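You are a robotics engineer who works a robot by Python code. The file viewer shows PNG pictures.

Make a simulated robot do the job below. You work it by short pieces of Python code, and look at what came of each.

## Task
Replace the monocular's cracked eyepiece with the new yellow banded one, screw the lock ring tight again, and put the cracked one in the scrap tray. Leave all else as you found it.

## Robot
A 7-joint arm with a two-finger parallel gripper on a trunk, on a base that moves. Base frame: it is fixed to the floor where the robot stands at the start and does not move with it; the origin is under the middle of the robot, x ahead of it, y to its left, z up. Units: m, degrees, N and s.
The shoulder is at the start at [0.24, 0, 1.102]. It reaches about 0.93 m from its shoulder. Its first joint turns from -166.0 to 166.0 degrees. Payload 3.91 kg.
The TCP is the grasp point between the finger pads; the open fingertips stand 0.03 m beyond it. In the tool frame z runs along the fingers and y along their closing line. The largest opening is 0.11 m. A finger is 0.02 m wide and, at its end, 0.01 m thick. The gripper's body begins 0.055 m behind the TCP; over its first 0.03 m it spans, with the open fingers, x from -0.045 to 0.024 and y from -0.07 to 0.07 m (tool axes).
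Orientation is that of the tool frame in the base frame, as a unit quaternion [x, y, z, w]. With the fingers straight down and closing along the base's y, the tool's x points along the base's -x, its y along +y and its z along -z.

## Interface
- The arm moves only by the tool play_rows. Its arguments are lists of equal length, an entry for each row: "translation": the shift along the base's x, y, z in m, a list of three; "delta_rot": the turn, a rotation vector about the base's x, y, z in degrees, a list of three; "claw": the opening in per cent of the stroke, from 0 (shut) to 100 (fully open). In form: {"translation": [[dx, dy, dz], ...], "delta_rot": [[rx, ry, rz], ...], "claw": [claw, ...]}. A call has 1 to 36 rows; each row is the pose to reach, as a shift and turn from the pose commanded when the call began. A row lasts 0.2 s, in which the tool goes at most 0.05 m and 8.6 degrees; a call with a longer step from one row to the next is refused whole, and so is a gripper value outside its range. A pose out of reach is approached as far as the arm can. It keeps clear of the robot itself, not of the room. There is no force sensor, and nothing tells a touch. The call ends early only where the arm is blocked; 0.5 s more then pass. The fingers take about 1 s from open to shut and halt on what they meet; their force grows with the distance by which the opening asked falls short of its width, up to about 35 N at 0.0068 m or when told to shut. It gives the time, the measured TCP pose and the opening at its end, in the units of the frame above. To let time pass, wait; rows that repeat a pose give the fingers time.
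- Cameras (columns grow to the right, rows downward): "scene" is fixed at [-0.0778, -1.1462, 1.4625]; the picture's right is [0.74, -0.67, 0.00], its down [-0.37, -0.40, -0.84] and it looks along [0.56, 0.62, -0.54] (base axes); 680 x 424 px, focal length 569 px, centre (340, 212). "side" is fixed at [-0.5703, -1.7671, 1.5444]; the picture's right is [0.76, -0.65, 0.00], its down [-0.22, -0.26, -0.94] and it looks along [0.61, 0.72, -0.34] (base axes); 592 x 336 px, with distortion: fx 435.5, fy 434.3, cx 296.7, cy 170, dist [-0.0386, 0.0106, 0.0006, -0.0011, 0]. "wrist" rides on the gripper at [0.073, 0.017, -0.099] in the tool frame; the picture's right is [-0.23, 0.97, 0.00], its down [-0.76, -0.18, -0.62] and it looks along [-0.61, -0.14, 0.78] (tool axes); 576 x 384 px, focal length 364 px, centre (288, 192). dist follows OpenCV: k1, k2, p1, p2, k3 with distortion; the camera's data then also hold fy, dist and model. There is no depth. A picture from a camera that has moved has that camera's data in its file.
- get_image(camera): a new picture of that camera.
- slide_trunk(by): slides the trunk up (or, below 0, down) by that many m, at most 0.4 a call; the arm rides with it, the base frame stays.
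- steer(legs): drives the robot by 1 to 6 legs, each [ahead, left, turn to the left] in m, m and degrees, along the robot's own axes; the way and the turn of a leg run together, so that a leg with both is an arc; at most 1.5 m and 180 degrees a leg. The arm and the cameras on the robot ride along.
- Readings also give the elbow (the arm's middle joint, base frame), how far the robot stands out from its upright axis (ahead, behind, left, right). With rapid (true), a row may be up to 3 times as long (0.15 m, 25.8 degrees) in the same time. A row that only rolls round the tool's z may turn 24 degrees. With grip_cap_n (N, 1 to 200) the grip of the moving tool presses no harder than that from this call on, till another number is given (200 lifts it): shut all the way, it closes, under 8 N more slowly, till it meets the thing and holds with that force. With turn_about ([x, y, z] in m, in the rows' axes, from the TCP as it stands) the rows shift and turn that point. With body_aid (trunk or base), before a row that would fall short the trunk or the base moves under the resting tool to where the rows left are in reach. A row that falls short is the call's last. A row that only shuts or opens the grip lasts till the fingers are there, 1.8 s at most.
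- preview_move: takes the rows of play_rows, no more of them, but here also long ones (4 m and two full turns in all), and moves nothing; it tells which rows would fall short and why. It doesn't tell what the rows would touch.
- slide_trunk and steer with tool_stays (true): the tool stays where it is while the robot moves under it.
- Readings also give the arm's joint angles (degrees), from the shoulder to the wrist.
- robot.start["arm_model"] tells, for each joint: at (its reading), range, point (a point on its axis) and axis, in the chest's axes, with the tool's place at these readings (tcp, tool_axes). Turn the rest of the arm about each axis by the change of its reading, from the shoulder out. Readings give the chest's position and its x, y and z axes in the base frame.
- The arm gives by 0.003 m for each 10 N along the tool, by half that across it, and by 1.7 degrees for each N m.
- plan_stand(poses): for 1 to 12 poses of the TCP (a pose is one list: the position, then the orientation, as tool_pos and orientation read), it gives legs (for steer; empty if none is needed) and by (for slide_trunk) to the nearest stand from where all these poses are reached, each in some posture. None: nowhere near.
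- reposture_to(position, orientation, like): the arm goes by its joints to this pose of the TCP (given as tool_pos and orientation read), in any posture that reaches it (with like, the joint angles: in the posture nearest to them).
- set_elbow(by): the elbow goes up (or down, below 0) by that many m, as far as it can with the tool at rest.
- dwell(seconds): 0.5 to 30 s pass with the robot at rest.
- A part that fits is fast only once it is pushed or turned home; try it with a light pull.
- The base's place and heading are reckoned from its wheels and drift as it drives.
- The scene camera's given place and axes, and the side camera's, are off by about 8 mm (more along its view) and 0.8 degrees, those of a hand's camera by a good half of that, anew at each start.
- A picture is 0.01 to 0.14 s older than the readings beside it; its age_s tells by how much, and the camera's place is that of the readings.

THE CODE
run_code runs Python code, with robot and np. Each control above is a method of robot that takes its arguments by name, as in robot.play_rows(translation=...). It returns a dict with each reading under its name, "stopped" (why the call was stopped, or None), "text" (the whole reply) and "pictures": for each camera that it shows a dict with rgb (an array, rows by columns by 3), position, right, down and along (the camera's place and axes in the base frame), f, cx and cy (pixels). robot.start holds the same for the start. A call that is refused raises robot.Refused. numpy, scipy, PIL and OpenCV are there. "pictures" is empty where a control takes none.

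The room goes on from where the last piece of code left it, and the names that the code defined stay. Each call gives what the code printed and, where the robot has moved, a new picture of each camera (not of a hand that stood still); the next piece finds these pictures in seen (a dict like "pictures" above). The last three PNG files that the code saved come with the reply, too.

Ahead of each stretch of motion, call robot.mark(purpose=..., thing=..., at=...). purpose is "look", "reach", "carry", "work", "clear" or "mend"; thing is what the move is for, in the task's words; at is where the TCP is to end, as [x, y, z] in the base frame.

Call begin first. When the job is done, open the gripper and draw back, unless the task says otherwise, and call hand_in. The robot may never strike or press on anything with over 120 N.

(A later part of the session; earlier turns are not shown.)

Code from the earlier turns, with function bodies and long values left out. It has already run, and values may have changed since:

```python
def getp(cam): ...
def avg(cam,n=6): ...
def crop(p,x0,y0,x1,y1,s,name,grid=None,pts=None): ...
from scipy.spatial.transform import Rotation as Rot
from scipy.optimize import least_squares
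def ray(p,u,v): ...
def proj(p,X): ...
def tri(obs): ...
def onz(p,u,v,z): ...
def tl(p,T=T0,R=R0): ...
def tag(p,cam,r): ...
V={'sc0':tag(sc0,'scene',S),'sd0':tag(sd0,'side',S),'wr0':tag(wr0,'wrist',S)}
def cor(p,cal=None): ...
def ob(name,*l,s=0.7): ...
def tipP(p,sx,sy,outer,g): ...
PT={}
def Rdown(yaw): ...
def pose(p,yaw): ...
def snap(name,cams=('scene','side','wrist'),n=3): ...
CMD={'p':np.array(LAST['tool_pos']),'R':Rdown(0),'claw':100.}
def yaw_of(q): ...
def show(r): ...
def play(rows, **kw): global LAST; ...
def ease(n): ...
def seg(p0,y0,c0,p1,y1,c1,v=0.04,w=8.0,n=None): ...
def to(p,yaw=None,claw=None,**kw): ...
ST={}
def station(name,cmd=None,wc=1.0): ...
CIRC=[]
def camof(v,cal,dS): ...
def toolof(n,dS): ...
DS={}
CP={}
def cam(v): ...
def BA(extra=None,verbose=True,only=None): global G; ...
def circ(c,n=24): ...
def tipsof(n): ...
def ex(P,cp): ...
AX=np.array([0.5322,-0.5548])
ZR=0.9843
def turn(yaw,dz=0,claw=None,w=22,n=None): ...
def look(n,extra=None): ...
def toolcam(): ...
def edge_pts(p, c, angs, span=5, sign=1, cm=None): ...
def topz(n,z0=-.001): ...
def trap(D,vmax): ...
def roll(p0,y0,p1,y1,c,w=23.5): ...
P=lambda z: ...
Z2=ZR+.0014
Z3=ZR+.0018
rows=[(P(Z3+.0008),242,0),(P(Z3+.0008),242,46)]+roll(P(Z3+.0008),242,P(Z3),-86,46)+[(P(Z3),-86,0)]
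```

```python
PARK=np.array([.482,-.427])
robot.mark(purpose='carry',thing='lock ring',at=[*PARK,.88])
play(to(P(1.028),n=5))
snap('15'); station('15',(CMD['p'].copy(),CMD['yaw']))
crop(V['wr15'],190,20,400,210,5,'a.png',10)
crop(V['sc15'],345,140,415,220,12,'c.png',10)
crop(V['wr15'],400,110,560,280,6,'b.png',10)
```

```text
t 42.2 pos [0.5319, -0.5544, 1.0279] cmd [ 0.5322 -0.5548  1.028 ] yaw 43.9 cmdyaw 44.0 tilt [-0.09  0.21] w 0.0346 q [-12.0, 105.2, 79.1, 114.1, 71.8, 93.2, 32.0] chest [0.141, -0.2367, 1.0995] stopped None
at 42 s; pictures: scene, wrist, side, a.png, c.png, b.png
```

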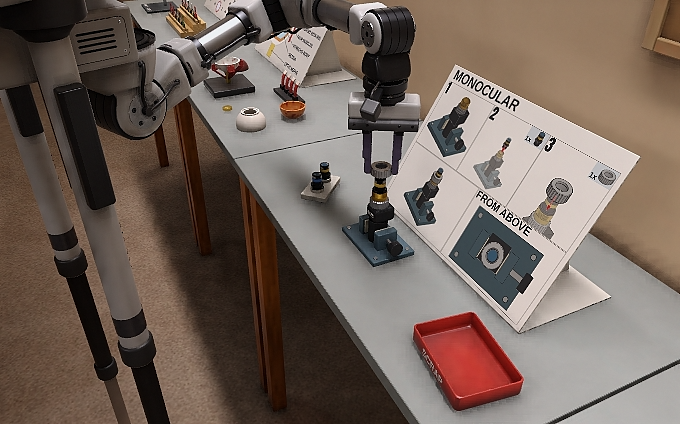

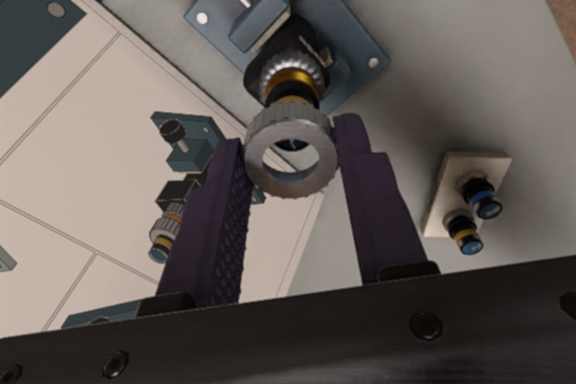

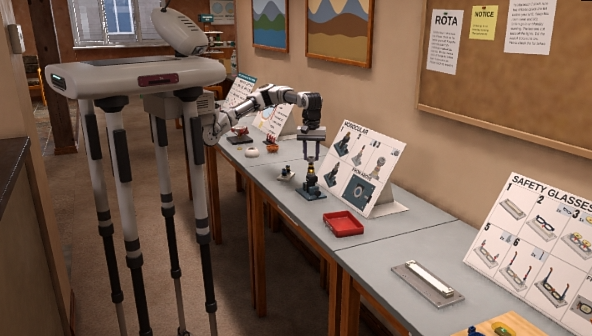

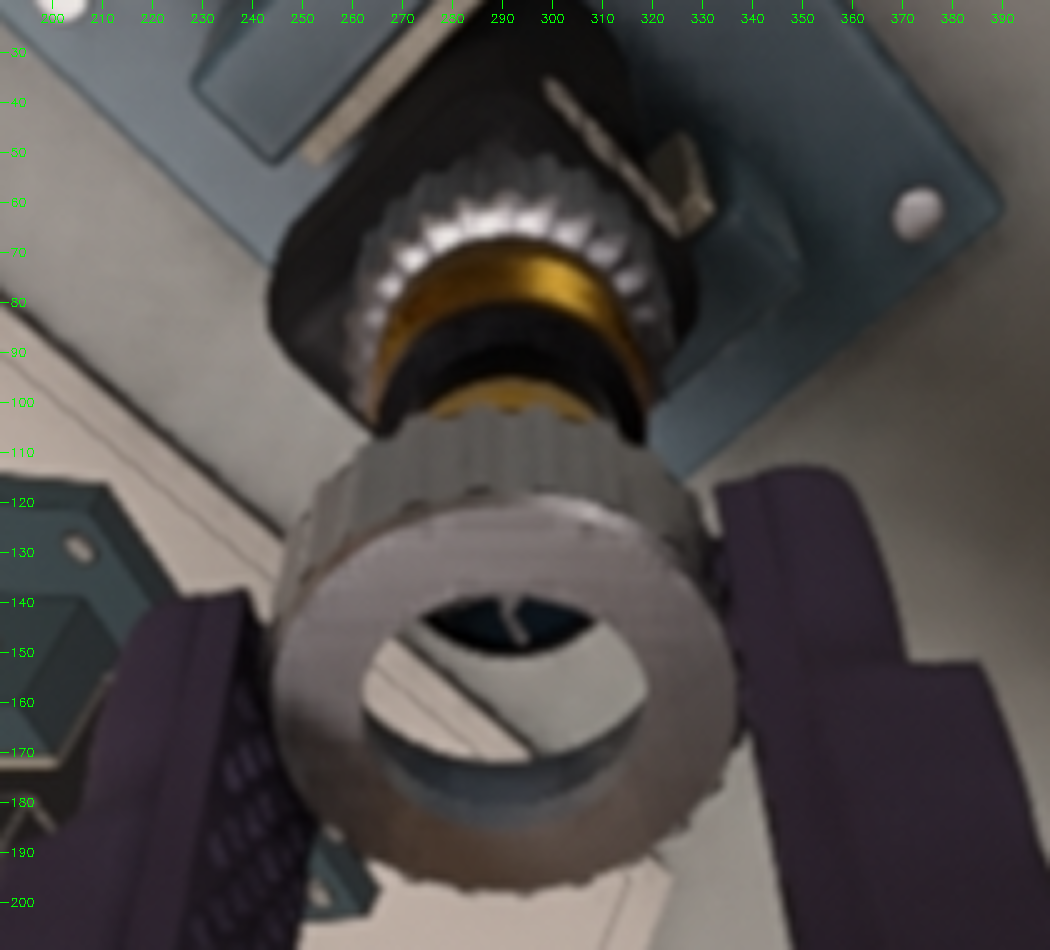

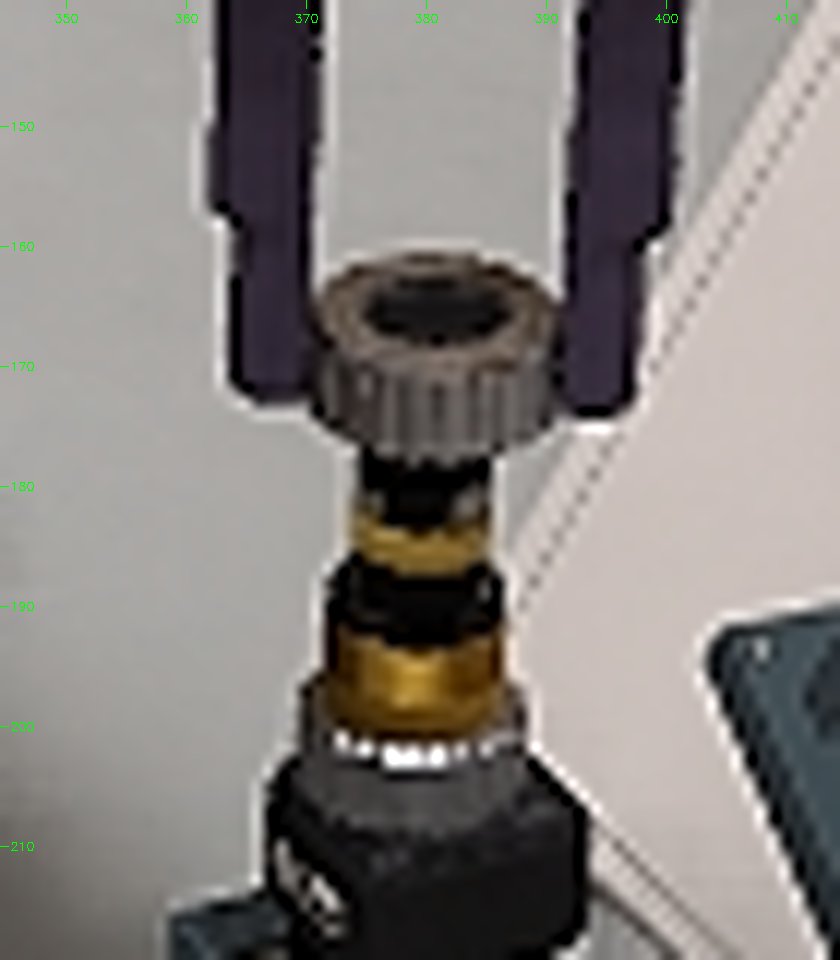

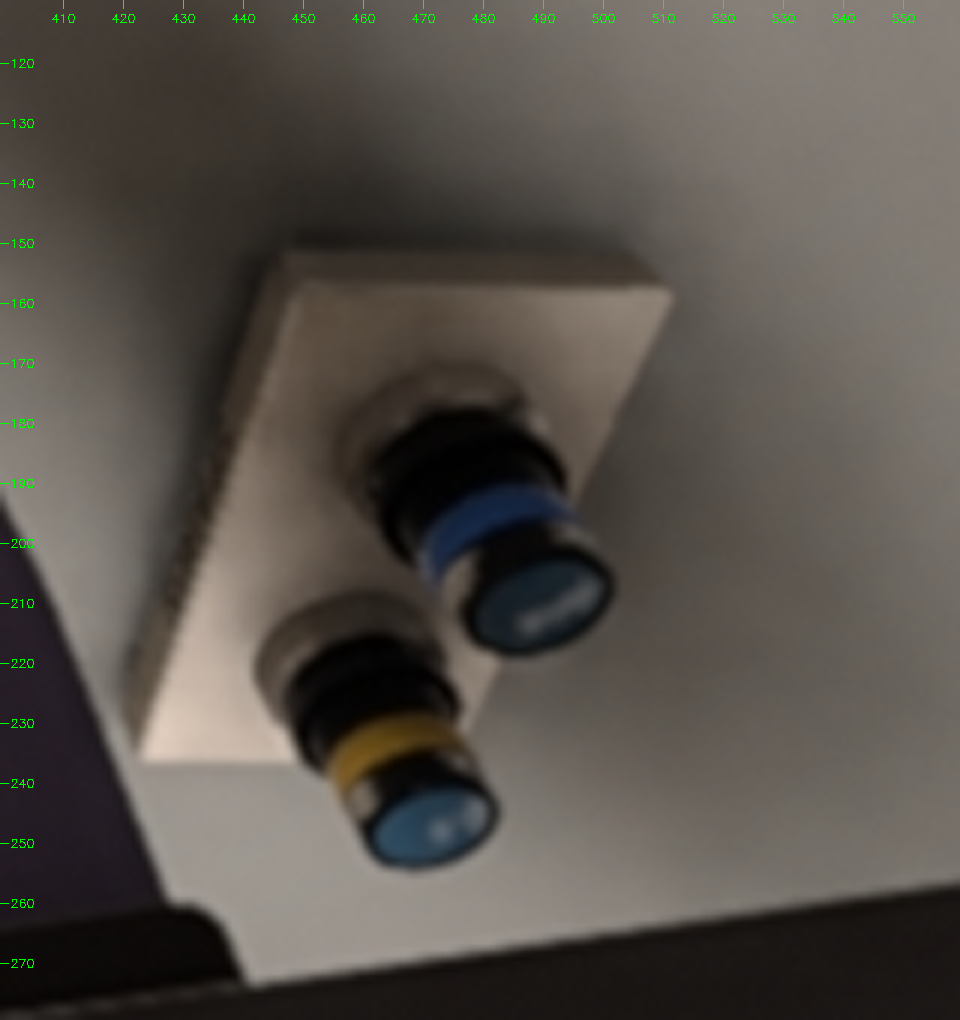

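```python
def centroid(p,u,v,r=6):
    g=p['rgb'].astype(float).mean(2)
    for it in range(3):
        x0,y0=int(round(u))-r,int(round(v))-r; w=g[y0:y0+2*r+1,x0:x0+2*r+1]
        bg=np.median(np.concatenate([w[0],w[-1],w[:,0],w[:,-1]])); m=np.clip((w-bg)/(np.percentile(w,92)-bg)*3-.7,0,1)
        yy,xx=np.mgrid[y0:y0+2*r+1,x0:x0+2*r+1]; u,v=(m*xx).sum()/m.sum(),(m*yy).sum()/m.sum()
    return u,v
for n in('4','14','15'):
    for k in('scrNR','scrFR','scrFL','scrNL'):
        u,v=proj(cam('wr'+n),PT[k])[0]
        if 10<u<560 and 10<v<135 and not 240<u<345:
            c=centroid(V['wr'+n],u,v,8); print(n,k,(u,v),c); ob(k,('wr'+n,*c),s=.5)
ob('rk1',('wr15',511.8,157.8)); ob('rk2',('wr15',450,157)); ob('rk3',('wr15',422.7,236.5),('sc0',339.8,176.3),('sd0',294.5,172))
ob('newtop',('wr15',471,247.4),s=.5); ob('bluetop',('wr15',489.2,210.5),s=.5)
ob('rk1b',('wr15',504.5,151.5),s=1);ob('rk1b',('sc0',300.5,198),s=1)
ob('rk2b',('wr15',447,151.3),('sc0',325,202.3),s=1)
CIRC.append(('top','wr15',[(291,150.7),(281,148.3),(302,148.3)],.5))
CIRC.append(('top','wr14',edge_pts(V['wr14'],np.array([0,0,.003,.0096]),np.arange(110,251,20),6),.6))
CIRC.append(('top','wr4',edge_pts(V['wr4'],np.array([0,0,-.001,.0096]),np.arange(110,251,20),6),.6))
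ex1=ex
def ex(P,cp): return ex1(P,cp)+[(P['rk3'][2]-P['rk1'][2])/.0005,(P['rk1b'][2]-P['rk2b'][2])/.0005]+list((P['rk1b']-P['rk1'])[:2]/.0003)+list((P['rk2b']-P['rk2'])[:2]/.0003)
for k in list(ST):
    if k not in('0','1','2','3','4','14','15'): ST.pop(k)
BA(ex,only=['oldtop','scrNR','plNR','cardBR','rk1','rk1b','newtop','bluetop','trNL'])
def fitcirc(uvs,r0,c0,tilt=False,fixr=True):
    tc=toolcam()
    def res(x):
        R=Rot.from_rotvec([x[3],x[4],0]).as_matrix() if tilt else np.eye(3); out=[]
        for j,uv in enumerate(uvs):
            uv=np.asarray(uv,float); d=tc['along']+np.outer((uv[:,0]-288)/364,tc['right'])+np.outer((uv[:,1]-192)/364,tc['down'])
            t=((x[:3]-tc['position'])@R[:,2])/(d@R[:,2]); X=tc['position']+d*t[:,None]
            r=r0[j] if (j==0 and fixr) else x[5+j]
            out.append((np.linalg.norm(X-x[:3],axis=1)-r)/t*364)
        out.append(x[3:5]*1e-1); out.append((x[5:]-r0)*1)
        return np.concatenate(out)
    s=least_squares(res,np.r_[c0,0,0,r0],x_scale=.01); return s.x[:3]*1000,np.degrees(s.x[3:5]),s.x[5:]*1000,np.std(s.fun)
o15=[(244.5,160),(247,146),(256,133),(271,122.5),(292,118.3),(311,122),(326,132),(335,145),(338.5,158),(335,173),(326,185.5),(310,194.5),(291,197),(272,194),(257,185.5),(248,174)]
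h15=[(262,158),(266,148),(277,140.7),(291,138.3),(305,140.5),(316,148.5),(319.3,157),(318,168),(308,180.5),(291,185),(274,181),(264,170)]
print(fitcirc([o15,h15],[.0177,.0107],[0,0,.018])); print(fitcirc([o15,h15],[.0177,.0107],[0,0,.018],True))
```

```text
4 scrNR (np.float64(227.01022059669253), np.float64(128.5534688113457)) (np.float64(227.55599658438788), np.float64(128.40402255350241))
14 scrFR (np.float64(188.34975685703742), np.float64(32.86039891609221)) (np.float64(189.45643836928164), np.float64(33.59518349172911))
14 scrNL (np.float64(382.4831501709118), np.float64(82.66239488293947)) (np.float64(382.7908496747334), np.float64(82.33972022976525))
15 scrFR (np.float64(199.3515555367815), np.float64(16.31579793658517)) (np.float64(201.5797994901856), np.float64(17.90198801839457))
15 scrNL (np.float64(371.44934479776936), np.float64(61.39480350693117)) (np.float64(372.9117045309916), np.float64(61.76345297187223))
cost 39.721223611033935 n 336 g [0.0286 0.0097 0.0006]
scene [ 0.3685 -0.7072 -0.1704] [ 0.0521 -0.798  -0.8615]
side [ 1.9132 -0.4517 -1.5533] [-0.1768  0.0975  0.1785]
wrist [-0.7243 -4.9682  3.4535] [-0.4257 -0.0589  0.349 ]
bluetop [ 0.5541 -0.3531  0.9004] [1.3 2.7 3.2]
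cardBR [ 0.5303 -0.86    0.8518] [2.3 1.4 2.9]
newtop [ 0.5924 -0.3318  0.9007] [1.8 3.2 3.3]
oldtop [ 0.5319 -0.5545  0.9859] [0.3 0.3 2. ]
plNR [ 0.4764 -0.6027  0.8576] [0.7 0.6 2.3]
rk1 [ 0.5183 -0.3449  0.863 ] [0.8 1.1 2.4]
rk1b [ 0.5184 -0.345   0.8531] [0.8 1.2 2.6]
scrNR [ 0.4876 -0.5963  0.8606] [0.4 0.4 2.2]
trNL [ 0.4033 -0.764   0.8771] [1.4 1.4 2.4]
ring [ 0.5321 -0.5545  0.968   0.0176] [0.31 0.32 1.99 0.11]
top [ 0.5318 -0.5544  0.986   0.0097] [0.29 0.29 1.98 0.13]
st 0 [0.8 3.  0.6] [-0.   -0.07 -0.07]
st 1 [ 0.1 -0.   0.1] [ 0.   -0.02 -0.01]
st 14 [ 0.1 -0.1 -0.1] [ 0.04 -0.01 -0.  ]
st 15 [ 0.2 -0.5 -0.1] [-0.08 -0.   -0.02]
st 2 [-0.1  0.3  0.2] [0.04 0.01 0.02]
st 3 [ 0.   0.  -0.2] [ 0.01  0.01 -0.  ]
st 4 [-0.4  0.1 -0.2] [-0.01  0.01  0.  ]
(array([-0.7727, -0.0545, 20.2464]), array([0., 0.]), array([17.7   , 10.8121]), np.float64(0.6565624159343795))
(array([-0.799 , -0.0751, 20.2934]), array([-0.583, -0.216]), array([17.7   , 10.8121]), np.float64(0.6490173114751319))
at 42 s; pictures: none, as the robot has not moved
```

```python
from math import comb
def bez(ctrl,yaw1=None,claw1=None,v=.04,n=None,yawspan=(0,1),clawspan=(0,1),slow_end=True,w=8.3):
    C=np.array([CMD['p']]+[np.array(c,float) for c in ctrl]); m=len(C)-1
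    t=np.linspace(0,1,400); B=sum(comb(m,i)*np.outer(t**i*(1-t)**(m-i),C[i]) for i in range(m+1))
    L=np.r_[0,np.cumsum(np.linalg.norm(np.diff(B,axis=0),axis=1))]
    y0,c0=CMD['yaw'],CMD['claw']; y1=y0 if yaw1 is None else yaw1; c1=c0 if claw1 is None else claw1
    N=n or 3
    while True:
        u=np.arange(1,N+1)/N; s=(0.15*u+0.85*(0.5-0.5*np.cos(np.pi*u))) if slow_end else ease(N)
        pts=np.stack([np.interp(s*L[-1],L,B[:,k]) for k in range(3)],1)
        f=lambda sp:np.clip((u-sp[0])/(sp[1]-sp[0]),0,1)
        ys=y0+(y1-y0)*f(yawspan); cs=c0+(c1-c0)*f(clawspan)
        if np.linalg.norm(np.diff(np.vstack([C[0],pts]),axis=0),axis=1).max()<=v and np.abs(np.diff(np.r_[y0,ys])).max()<=w: break
        N+=1
    return [(p,y,c) for p,y,c in zip(pts,ys,cs)]
ZP=.8817
rows=bez([[.505,-.486,1.035],[*PARK,1.04],[*PARK,.98],[*PARK,ZP]])
for r_ in rows: print(r_)
robot.mark(purpose='carry',thing='lock ring',at=[*PARK,ZP])
play(rows)
snap('16'); station('16',(CMD['p'].copy(),CMD['yaw']))
crop(V['wr16'],190,20,400,210,5,'a.png',10)
u,v=proj(cam('sc16'),[*PARK,.87])[0].astype(int); crop(V['sc16'],u-35,v-40,u+35,v+30,12,'c.png',10)
```

```text
(array([ 0.5289, -0.5464,  1.0288]), np.float64(44.0), np.float64(0.0))
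(array([ 0.5219, -0.5286,  1.0304]), np.float64(44.0), np.float64(0.0))
(array([ 0.5117, -0.5029,  1.0312]), np.float64(44.0), np.float64(0.0))
(array([ 0.4995, -0.4717,  1.0266]), np.float64(44.0), np.float64(0.0))
(array([ 0.4886, -0.4438,  1.0057]), np.float64(44.0), np.float64(0.0))
(array([ 0.4837, -0.4314,  0.9713]), np.float64(44.0), np.float64(0.0))
(array([ 0.4823, -0.4279,  0.9376]), np.float64(44.0), np.float64(0.0))
(array([ 0.482 , -0.4271,  0.9099]), np.float64(44.0), np.float64(0.0))
(array([ 0.482 , -0.427 ,  0.8908]), np.float64(44.0), np.float64(0.0))
(array([ 0.482 , -0.427 ,  0.8817]), np.float64(44.0), np.float64(0.0))
t 44.5 pos [0.4815, -0.4267, 0.8827] cmd [ 0.482  -0.427   0.8817] yaw 44.0 cmdyaw 44.0 tilt [0.21 0.09] w 0.0346 q [-31.8, 93.9, 94.1, 140.8, 90.6, 84.3, 27.2] chest [0.141, -0.2354, 1.1017] stopped None
at 45 s; pictures: scene, wrist, side, a.png, c.png
```

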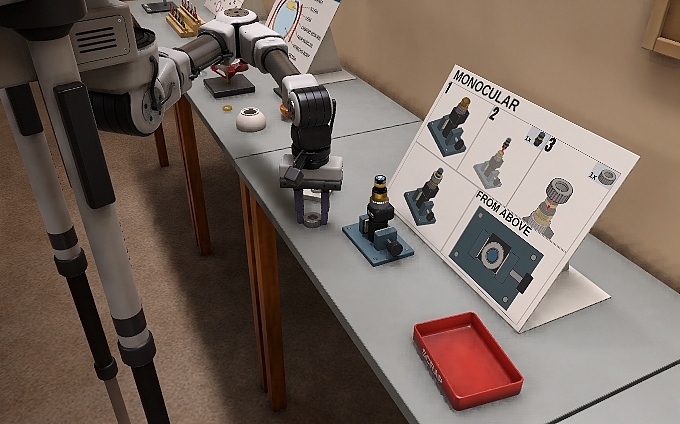

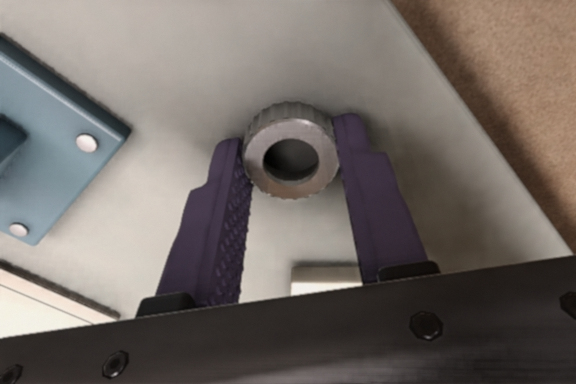

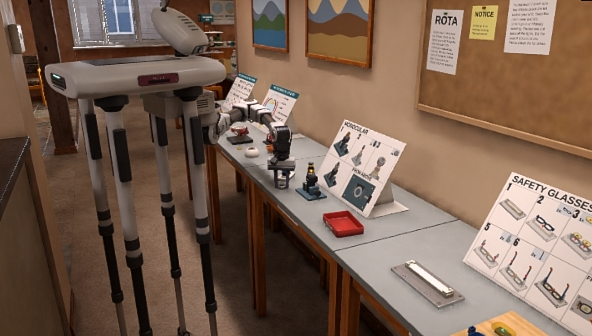

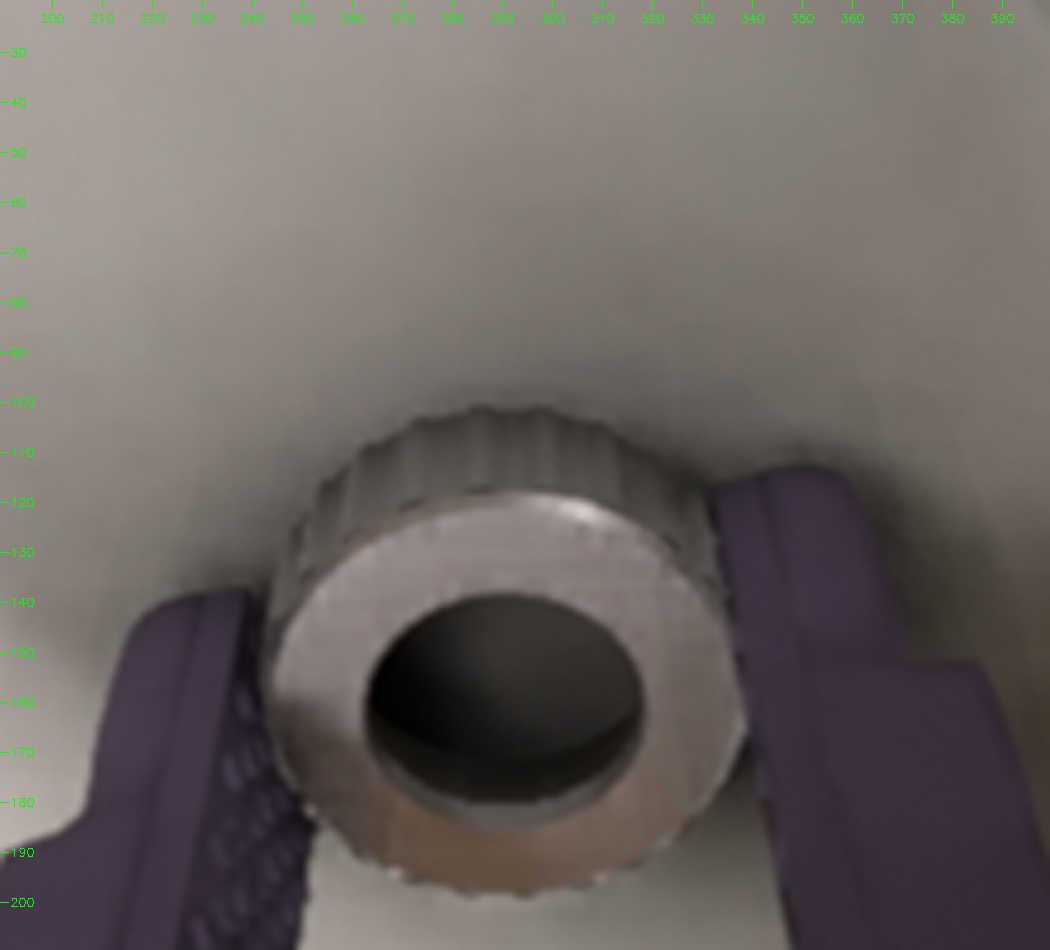

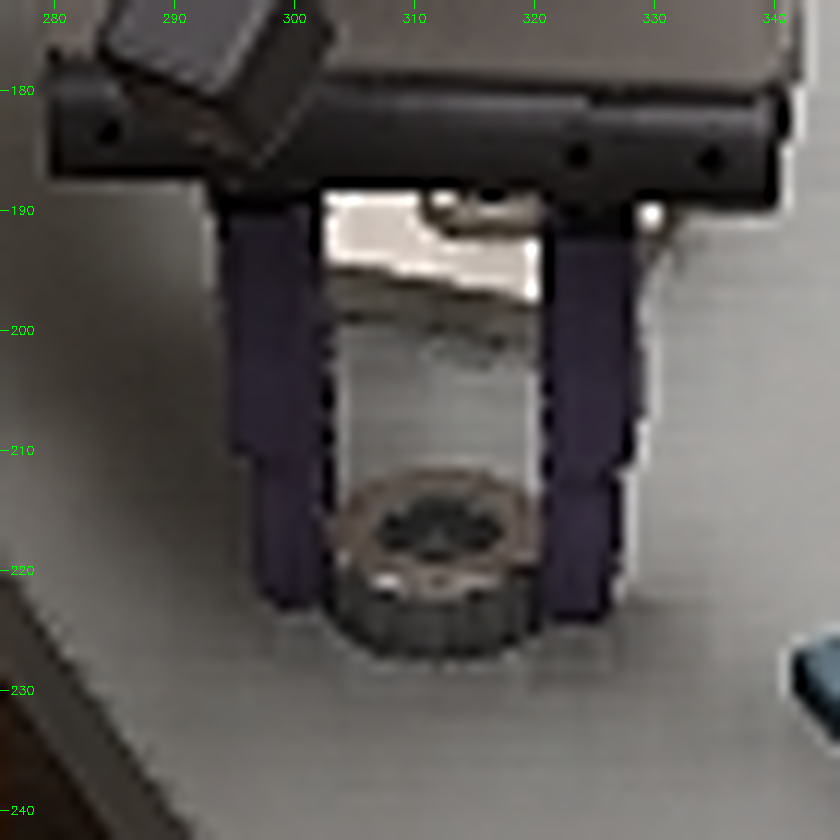

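```python
robot.mark(purpose='clear',thing='lock ring',at=[*PARK,.92])
play([(CMD['p'],44,46)])
snap('17',('wrist','scene')); 
crop(V['wr17'],190,20,400,210,5,'b.png',10)
ZE=.9955
robot.mark(purpose='reach',thing='cracked eyepiece',at=[*AX,ZE])
rows=bez([[*PARK,1.0],[*PARK,1.06],[*AX,1.075],[*AX,1.028]],claw1=36,clawspan=(.5,.9),v=.045)
for r_ in rows: print(r_)
play(rows)
snap('18'); station('18',(CMD['p'].copy(),CMD['yaw']))
pts=np.vstack([circ(CP['top'])])
crop(V['wr18'],190,20,400,210,5,'a.png',10,proj(cam('wr18'),pts))
```

```text
t 45.3 pos [0.4817, -0.4265, 0.8825] cmd [ 0.482  -0.427   0.8817] yaw 44.0 cmdyaw 44.0 tilt [0.06 0.15] w 0.0504 q [-31.9, 93.8, 94.3, 140.8, 90.8, 84.2, 27.2] chest [0.141, -0.2354, 1.1016] stopped None
(array([ 0.482 , -0.427 ,  0.8934]), np.float64(44.0), np.float64(46.0))
(array([ 0.4821, -0.4273,  0.9184]), np.float64(44.0), np.float64(46.0))
(array([ 0.4829, -0.4294,  0.9542]), np.float64(44.0), np.float64(46.0))
(array([ 0.4866, -0.4386,  0.9959]), np.float64(44.0), np.float64(46.0))
(array([ 0.4961, -0.463 ,  1.0324]), np.float64(44.0), np.float64(44.61111111111111))
(array([ 0.5102, -0.4988,  1.0506]), np.float64(44.0), np.float64(41.833333333333336))
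(array([ 0.5232, -0.5319,  1.0512]), np.float64(44.0), np.float64(39.05555555555556))
(array([ 0.531 , -0.5516,  1.039 ]), np.float64(44.0), np.float64(36.27777777777778))
(array([ 0.5322, -0.5548,  1.028 ]), np.float64(44.0), np.float64(36.0))
t 47.5 pos [0.5327, -0.5552, 1.0294] cmd [ 0.5322 -0.5548  1.028 ] yaw 44.2 cmdyaw 44.0 tilt [0.06 0.15] w 0.0401 q [-11.9, 104.6, 79.4, 114.0, 72.2, 93.3, 31.8] chest [0.1421, -0.2359, 1.1031] stopped None
at 48 s; pictures: scene, wrist, side, b.png, a.png
```

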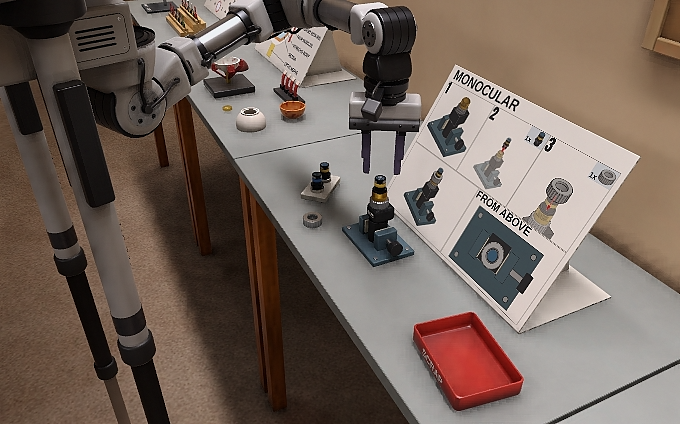

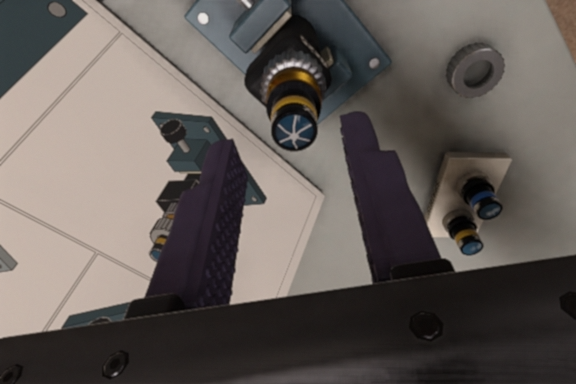

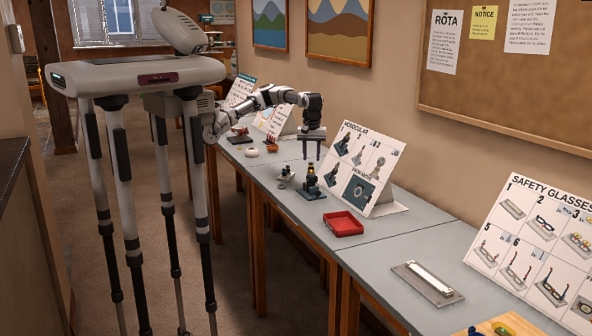

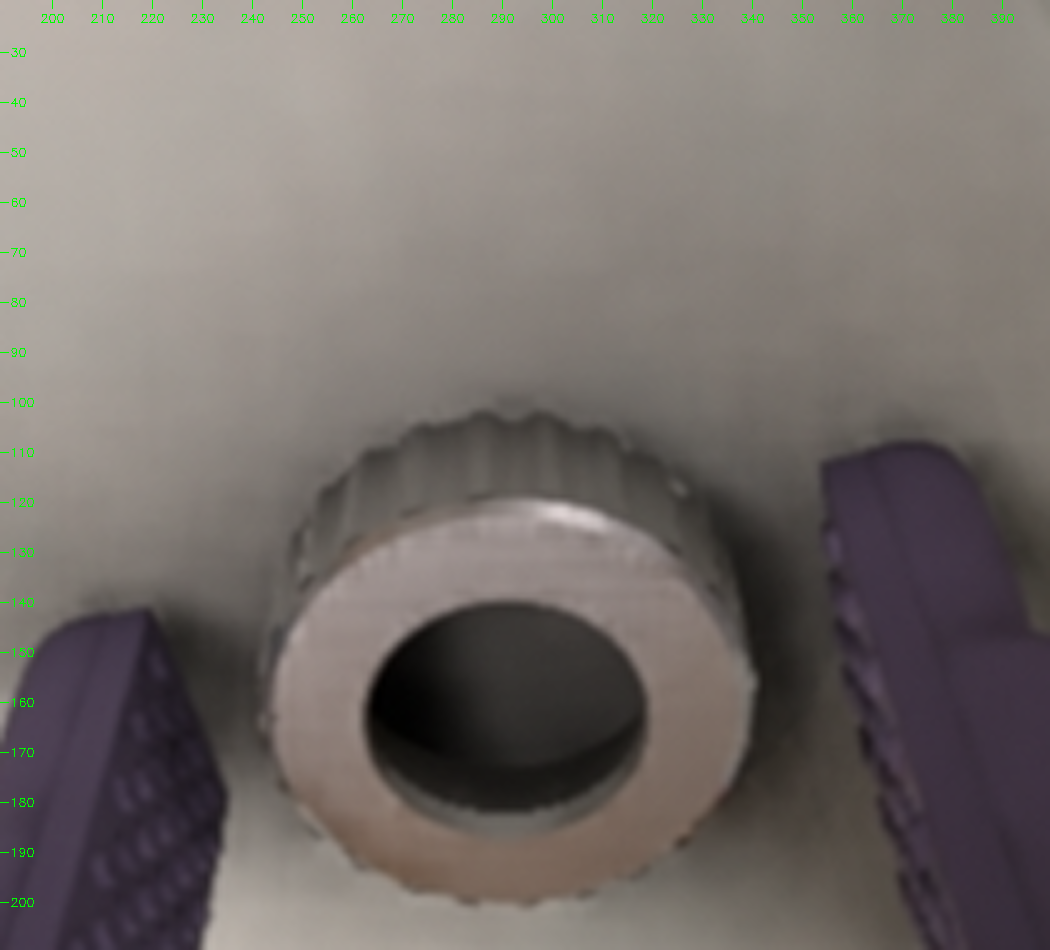

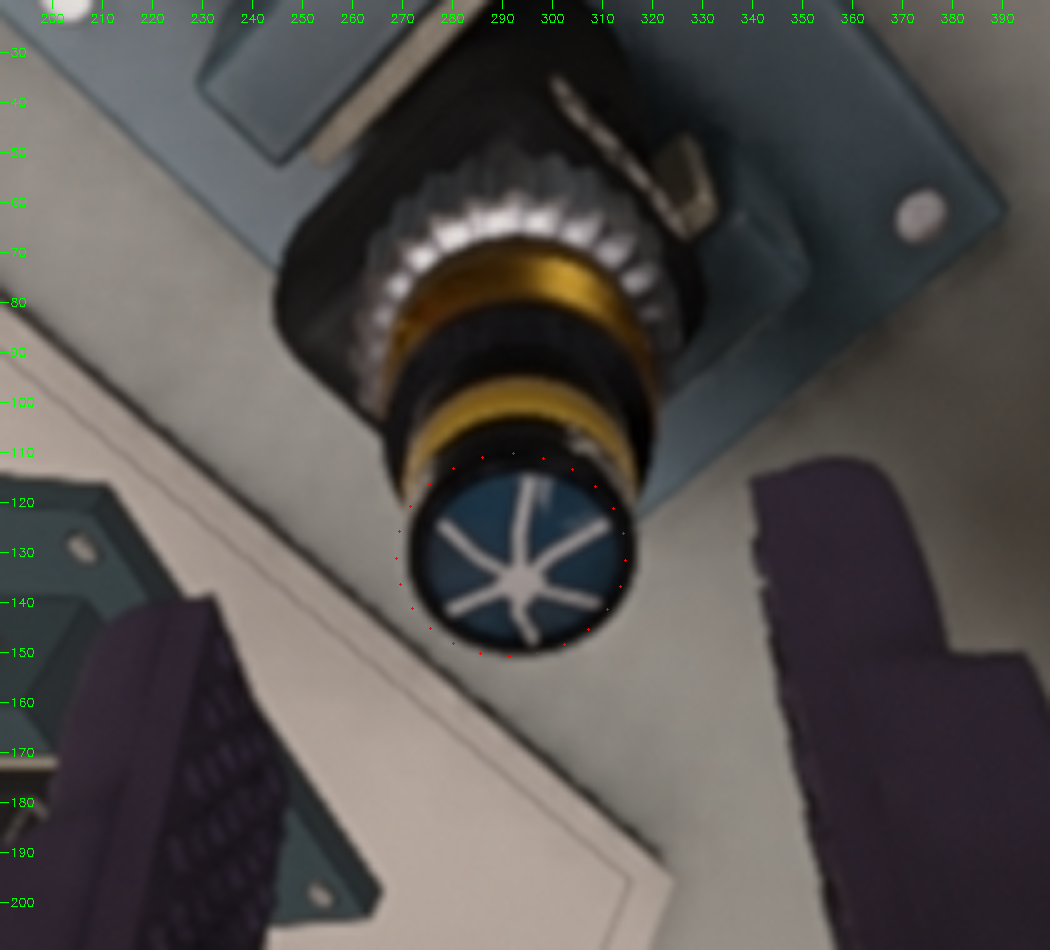

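```python
rows=to(P(ZE),44,30,n=3); rows+=[(P(ZE),44,0)]
play(rows)
snap('19'); station('19',(CMD['p'].copy(),CMD['yaw']))
crop(V['wr19'],220,50,370,220,6,'a.png',10,proj(cam('wr19'),circ(CP['top'])))
crop(V['sc19'],345,150,415,230,12,'c.png',10)
print(topz('19',.010))
```

```text
t 49.2 pos [0.5321, -0.5539, 0.9967] cmd [ 0.5322 -0.5548  0.9955] yaw 44.0 cmdyaw 44.0 tilt [ 0.15 -0.06] w 0.0184 q [-12.0, 102.5, 82.8, 115.8, 75.4, 90.9, 31.3] chest [0.142, -0.2359, 1.1031] stopped None
(np.float64(192.27044333146625), np.float64(295.5306597657799))
at 49 s; pictures: scene, wrist, side, a.png, c.png
```

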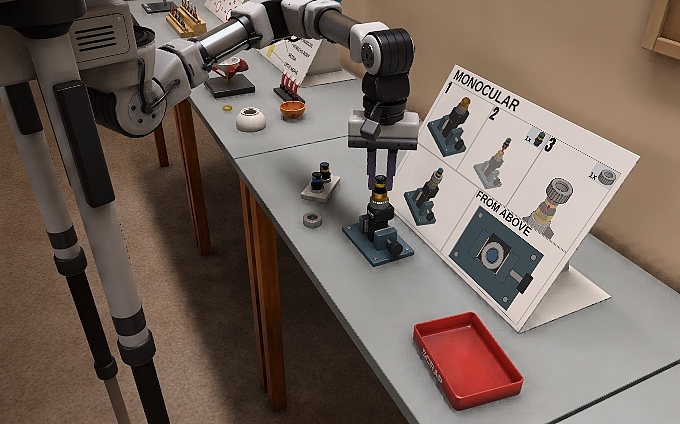

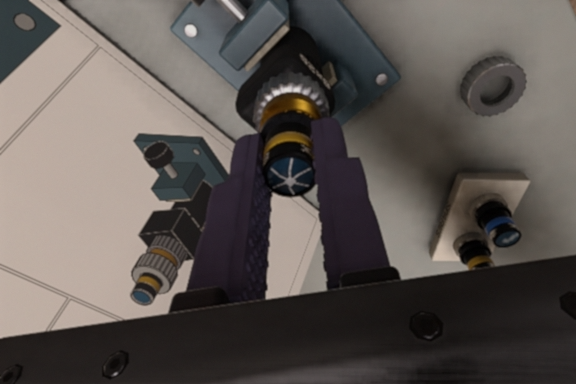

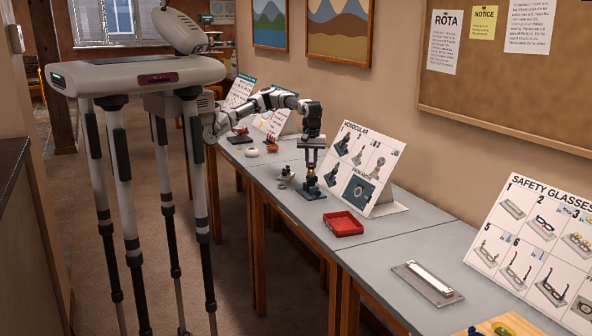

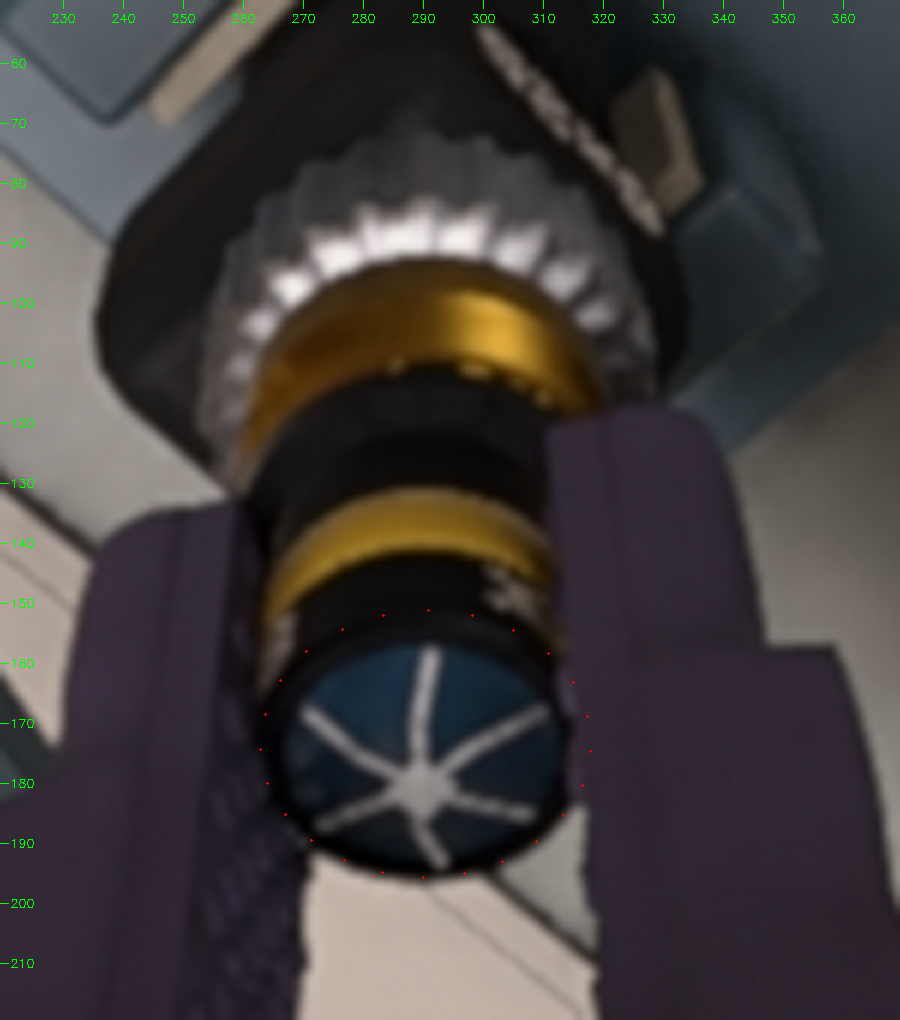

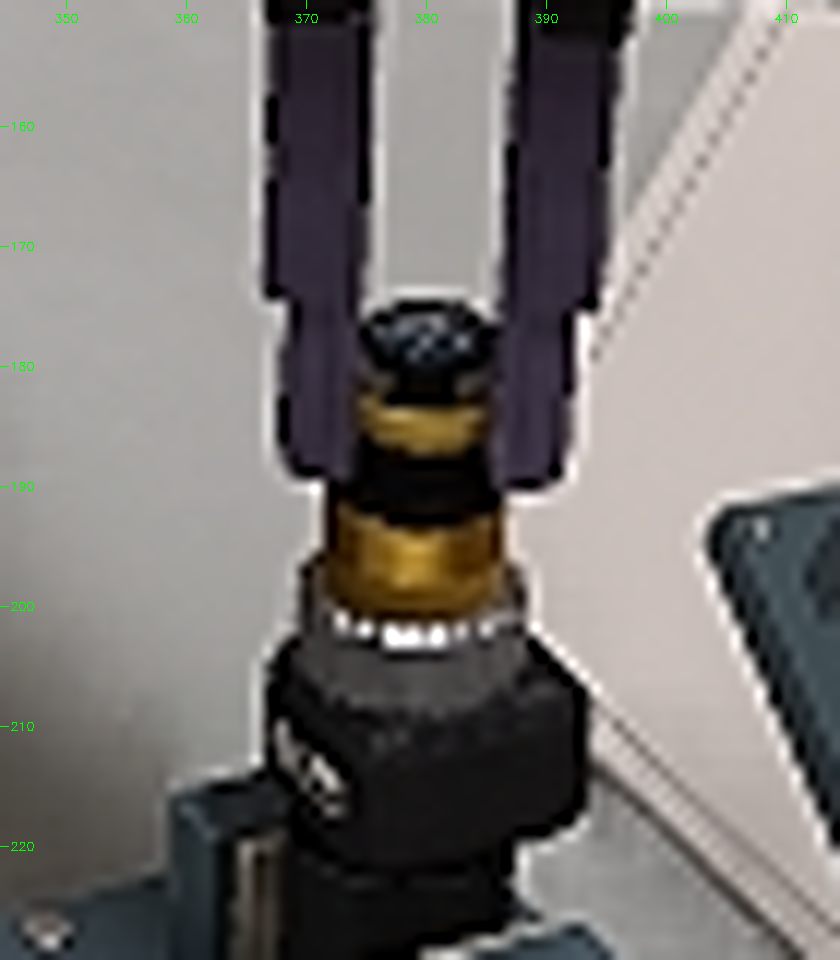

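```python
TRAY=np.mean([PT[k] for k in('trNL','trNR','trFL','trFR')],0); print(TRAY)
robot.mark(purpose='work',thing='cracked eyepiece',at=[*AX,ZE+.04])
play([(P(ZE+d),44,0) for d in(.003,.008,.015,.024,.034,.040)])
snap('20'); station('20',(CMD['p'].copy(),CMD['yaw']))
crop(V['wr20'],220,20,370,220,6,'a.png',10)
crop(V['sc20'],345,140,415,220,12,'c.png',10)
print(topz('20',.010))
```

```text
[ 0.4201 -0.8439  0.8771]
t 50.7 pos [0.5335, -0.5532, 1.0352] cmd [ 0.5322 -0.5548  1.0355] yaw 44.0 cmdyaw 44.0 tilt [ 0.26 -0.02] w 0.0184 q [-12.1, 105.1, 78.7, 113.8, 71.5, 93.8, 32.2] chest [0.142, -0.2359, 1.1031] stopped None
(np.float64(192.03455715111562), np.float64(295.4410900100281))
at 51 s; pictures: scene, wrist, side, a.png, c.png
```

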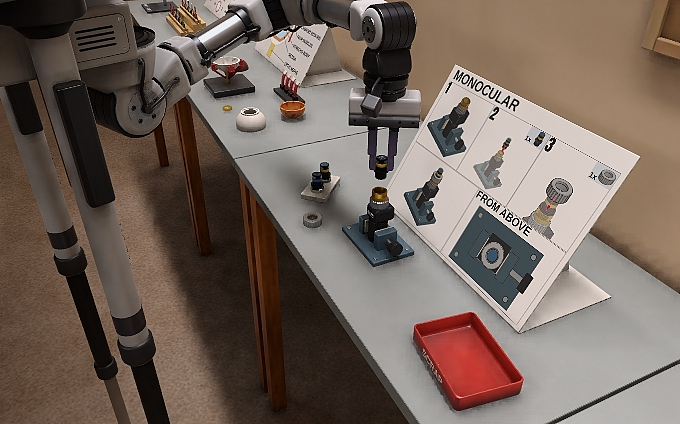

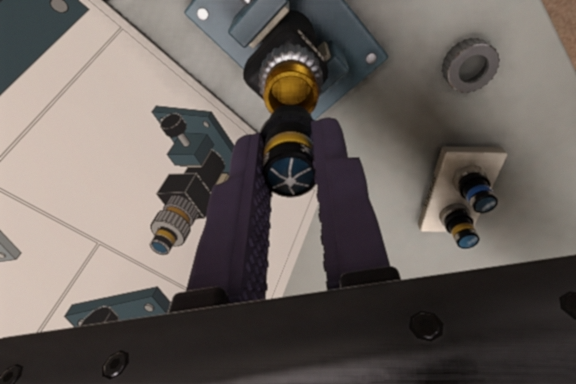

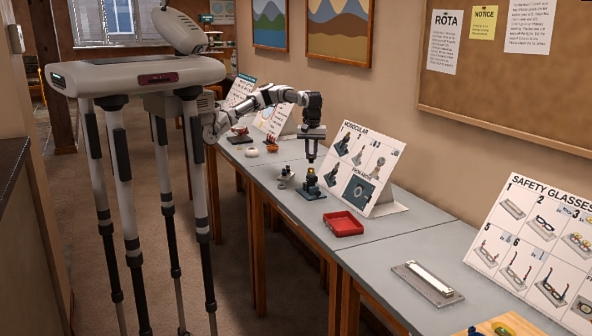

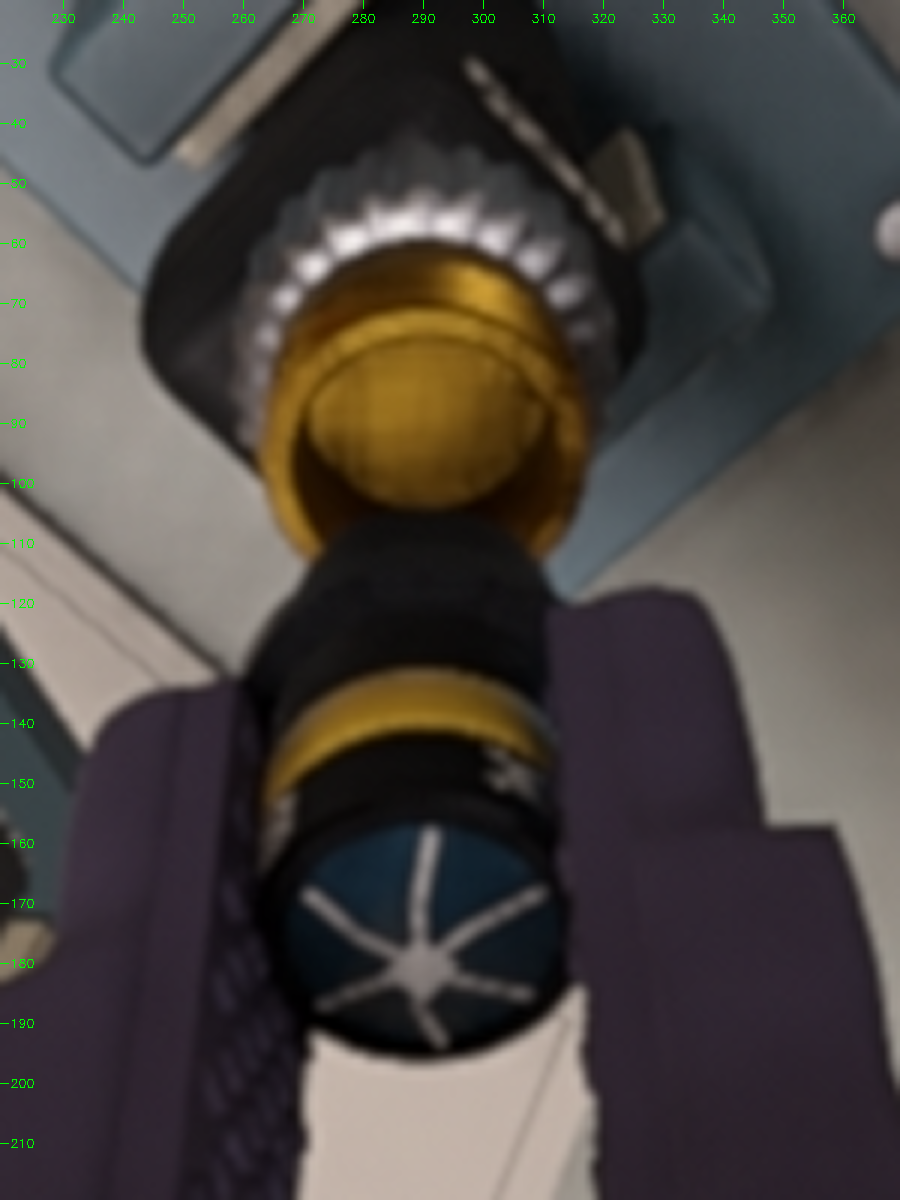

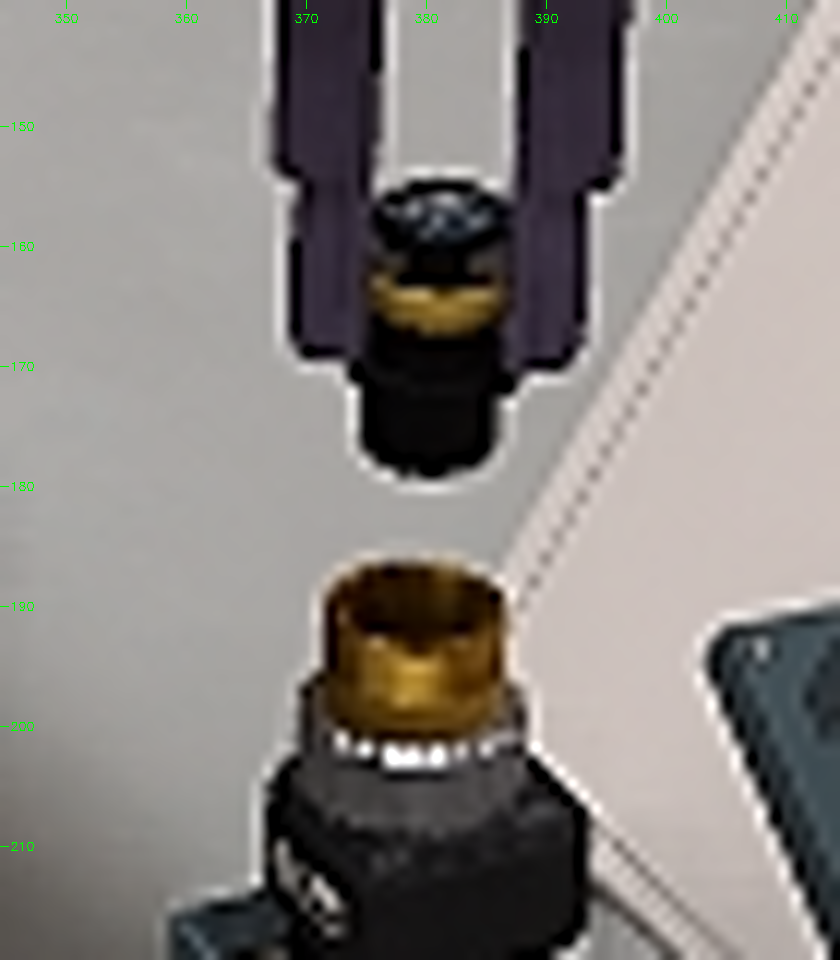

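```python
p=cam('sc20'); T,R=toolof('20',DS)
d=p['position'][:2]-AX; d/=np.linalg.norm(d)
for dz in(.009,.010,.044,.046,.048,.05): print(dz,proj(p,[*(AX+d*.0093),T[2]-dz]).round(1),proj(p,[*(AX-d*.0097),T[2]-dz]).round(1))
print(V['sc20']['rgb'][152:158,380:383].mean((1,2)).round(), V['sc20']['rgb'][176:182,378:382].mean((1,2)).round())
for z in(.851,.853,.855,.857): print(z,proj(cam('sc0'),[PT['trFL'][0]-.002,PT['trFL'][1]-.001,z]).round(1))
CP['tube']=np.array([.532,-.5545,.961,.0125])
ob_=[(263,94),(266,84),(276,74),(290,70.5),(303,73.5),(313,81.5),(317.3,94),(314,107),(266,106)]
ib_=[(268.3,95),(271,85),(279,78),(290,75.7),(301,78),(309,85),(312.3,95),(309,106),(272,107)]
print(fitcirc([ob_,ib_],[.0128,.0104],[0,0,.074]))
p=cam('sc20')
for z in(.959,.961,.963): print(z,proj(p,[*(AX+d*.0128),z]).round(1),proj(p,[*(AX-d*.0128),z]).round(1))
```

```text
0.009 [[380.9 159.1]] [[381.1 153.9]]
0.01 [[380.8 159.7]] [[381.1 154.4]]
0.044 [[380.  177.6]] [[380.2 172.2]]
0.046 [[379.9 178.6]] [[380.2 173.2]]
0.048 [[379.9 179.7]] [[380.1 174.2]]
0.05 [[379.8 180.7]] [[380.1 175.2]]
[164. 169. 201.   0. 117.  75.] [  7.   7.   0.  32. 202. 167.]
0.851 [[469.3 325.3]]
0.853 [[469.5 324.3]]
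0.855 [[469.7 323.4]]
0.857 [[469.9 322.4]]
(array([ 2.6166,  0.7164, 70.003 ]), array([-0.,  0.]), array([12.8  , 10.429]), np.float64(0.24673208990401796))
0.959 [[379.1 194.9]] [[379.5 187.4]]
0.961 [[379.1 193.9]] [[379.5 186.4]]
0.963 [[379.2 192.9]] [[379.6 185.4]]
at 51 s; pictures: none, as the robot has not moved
```

```python
TR=np.array([.422,-.838]); ZT=.8995
robot.mark(purpose='carry',thing='cracked eyepiece to scrap tray',at=[*TR,ZT])
rows=bez([[.48,-.69,1.05],[*TR,1.04],[*TR,.97],[*TR,ZT]],v=.047)
print(len(rows))
play(rows)
snap('21'); station('21',(CMD['p'].copy(),CMD['yaw']))
u,v=proj(cam('sc21'),[*TR,.87])[0].astype(int); crop(V['sc21'],u-45,v-45,u+45,v+35,10,'c.png',10)
print(topz('21',.010))
```

```text
13
t 53.6 pos [0.4216, -0.8373, 0.9009] cmd [ 0.422  -0.838   0.8995] yaw 44.0 cmdyaw 44.0 tilt [0.11 0.04] w 0.0186 q [38.2, 95.7, 97.7, 70.8, 82.0, 84.5, 27.8] chest [0.142, -0.2359, 1.1031] stopped None
(np.float64(192.035923964226), np.float64(295.4304080906235))
at 54 s; pictures: scene, wrist, side, c.png
```

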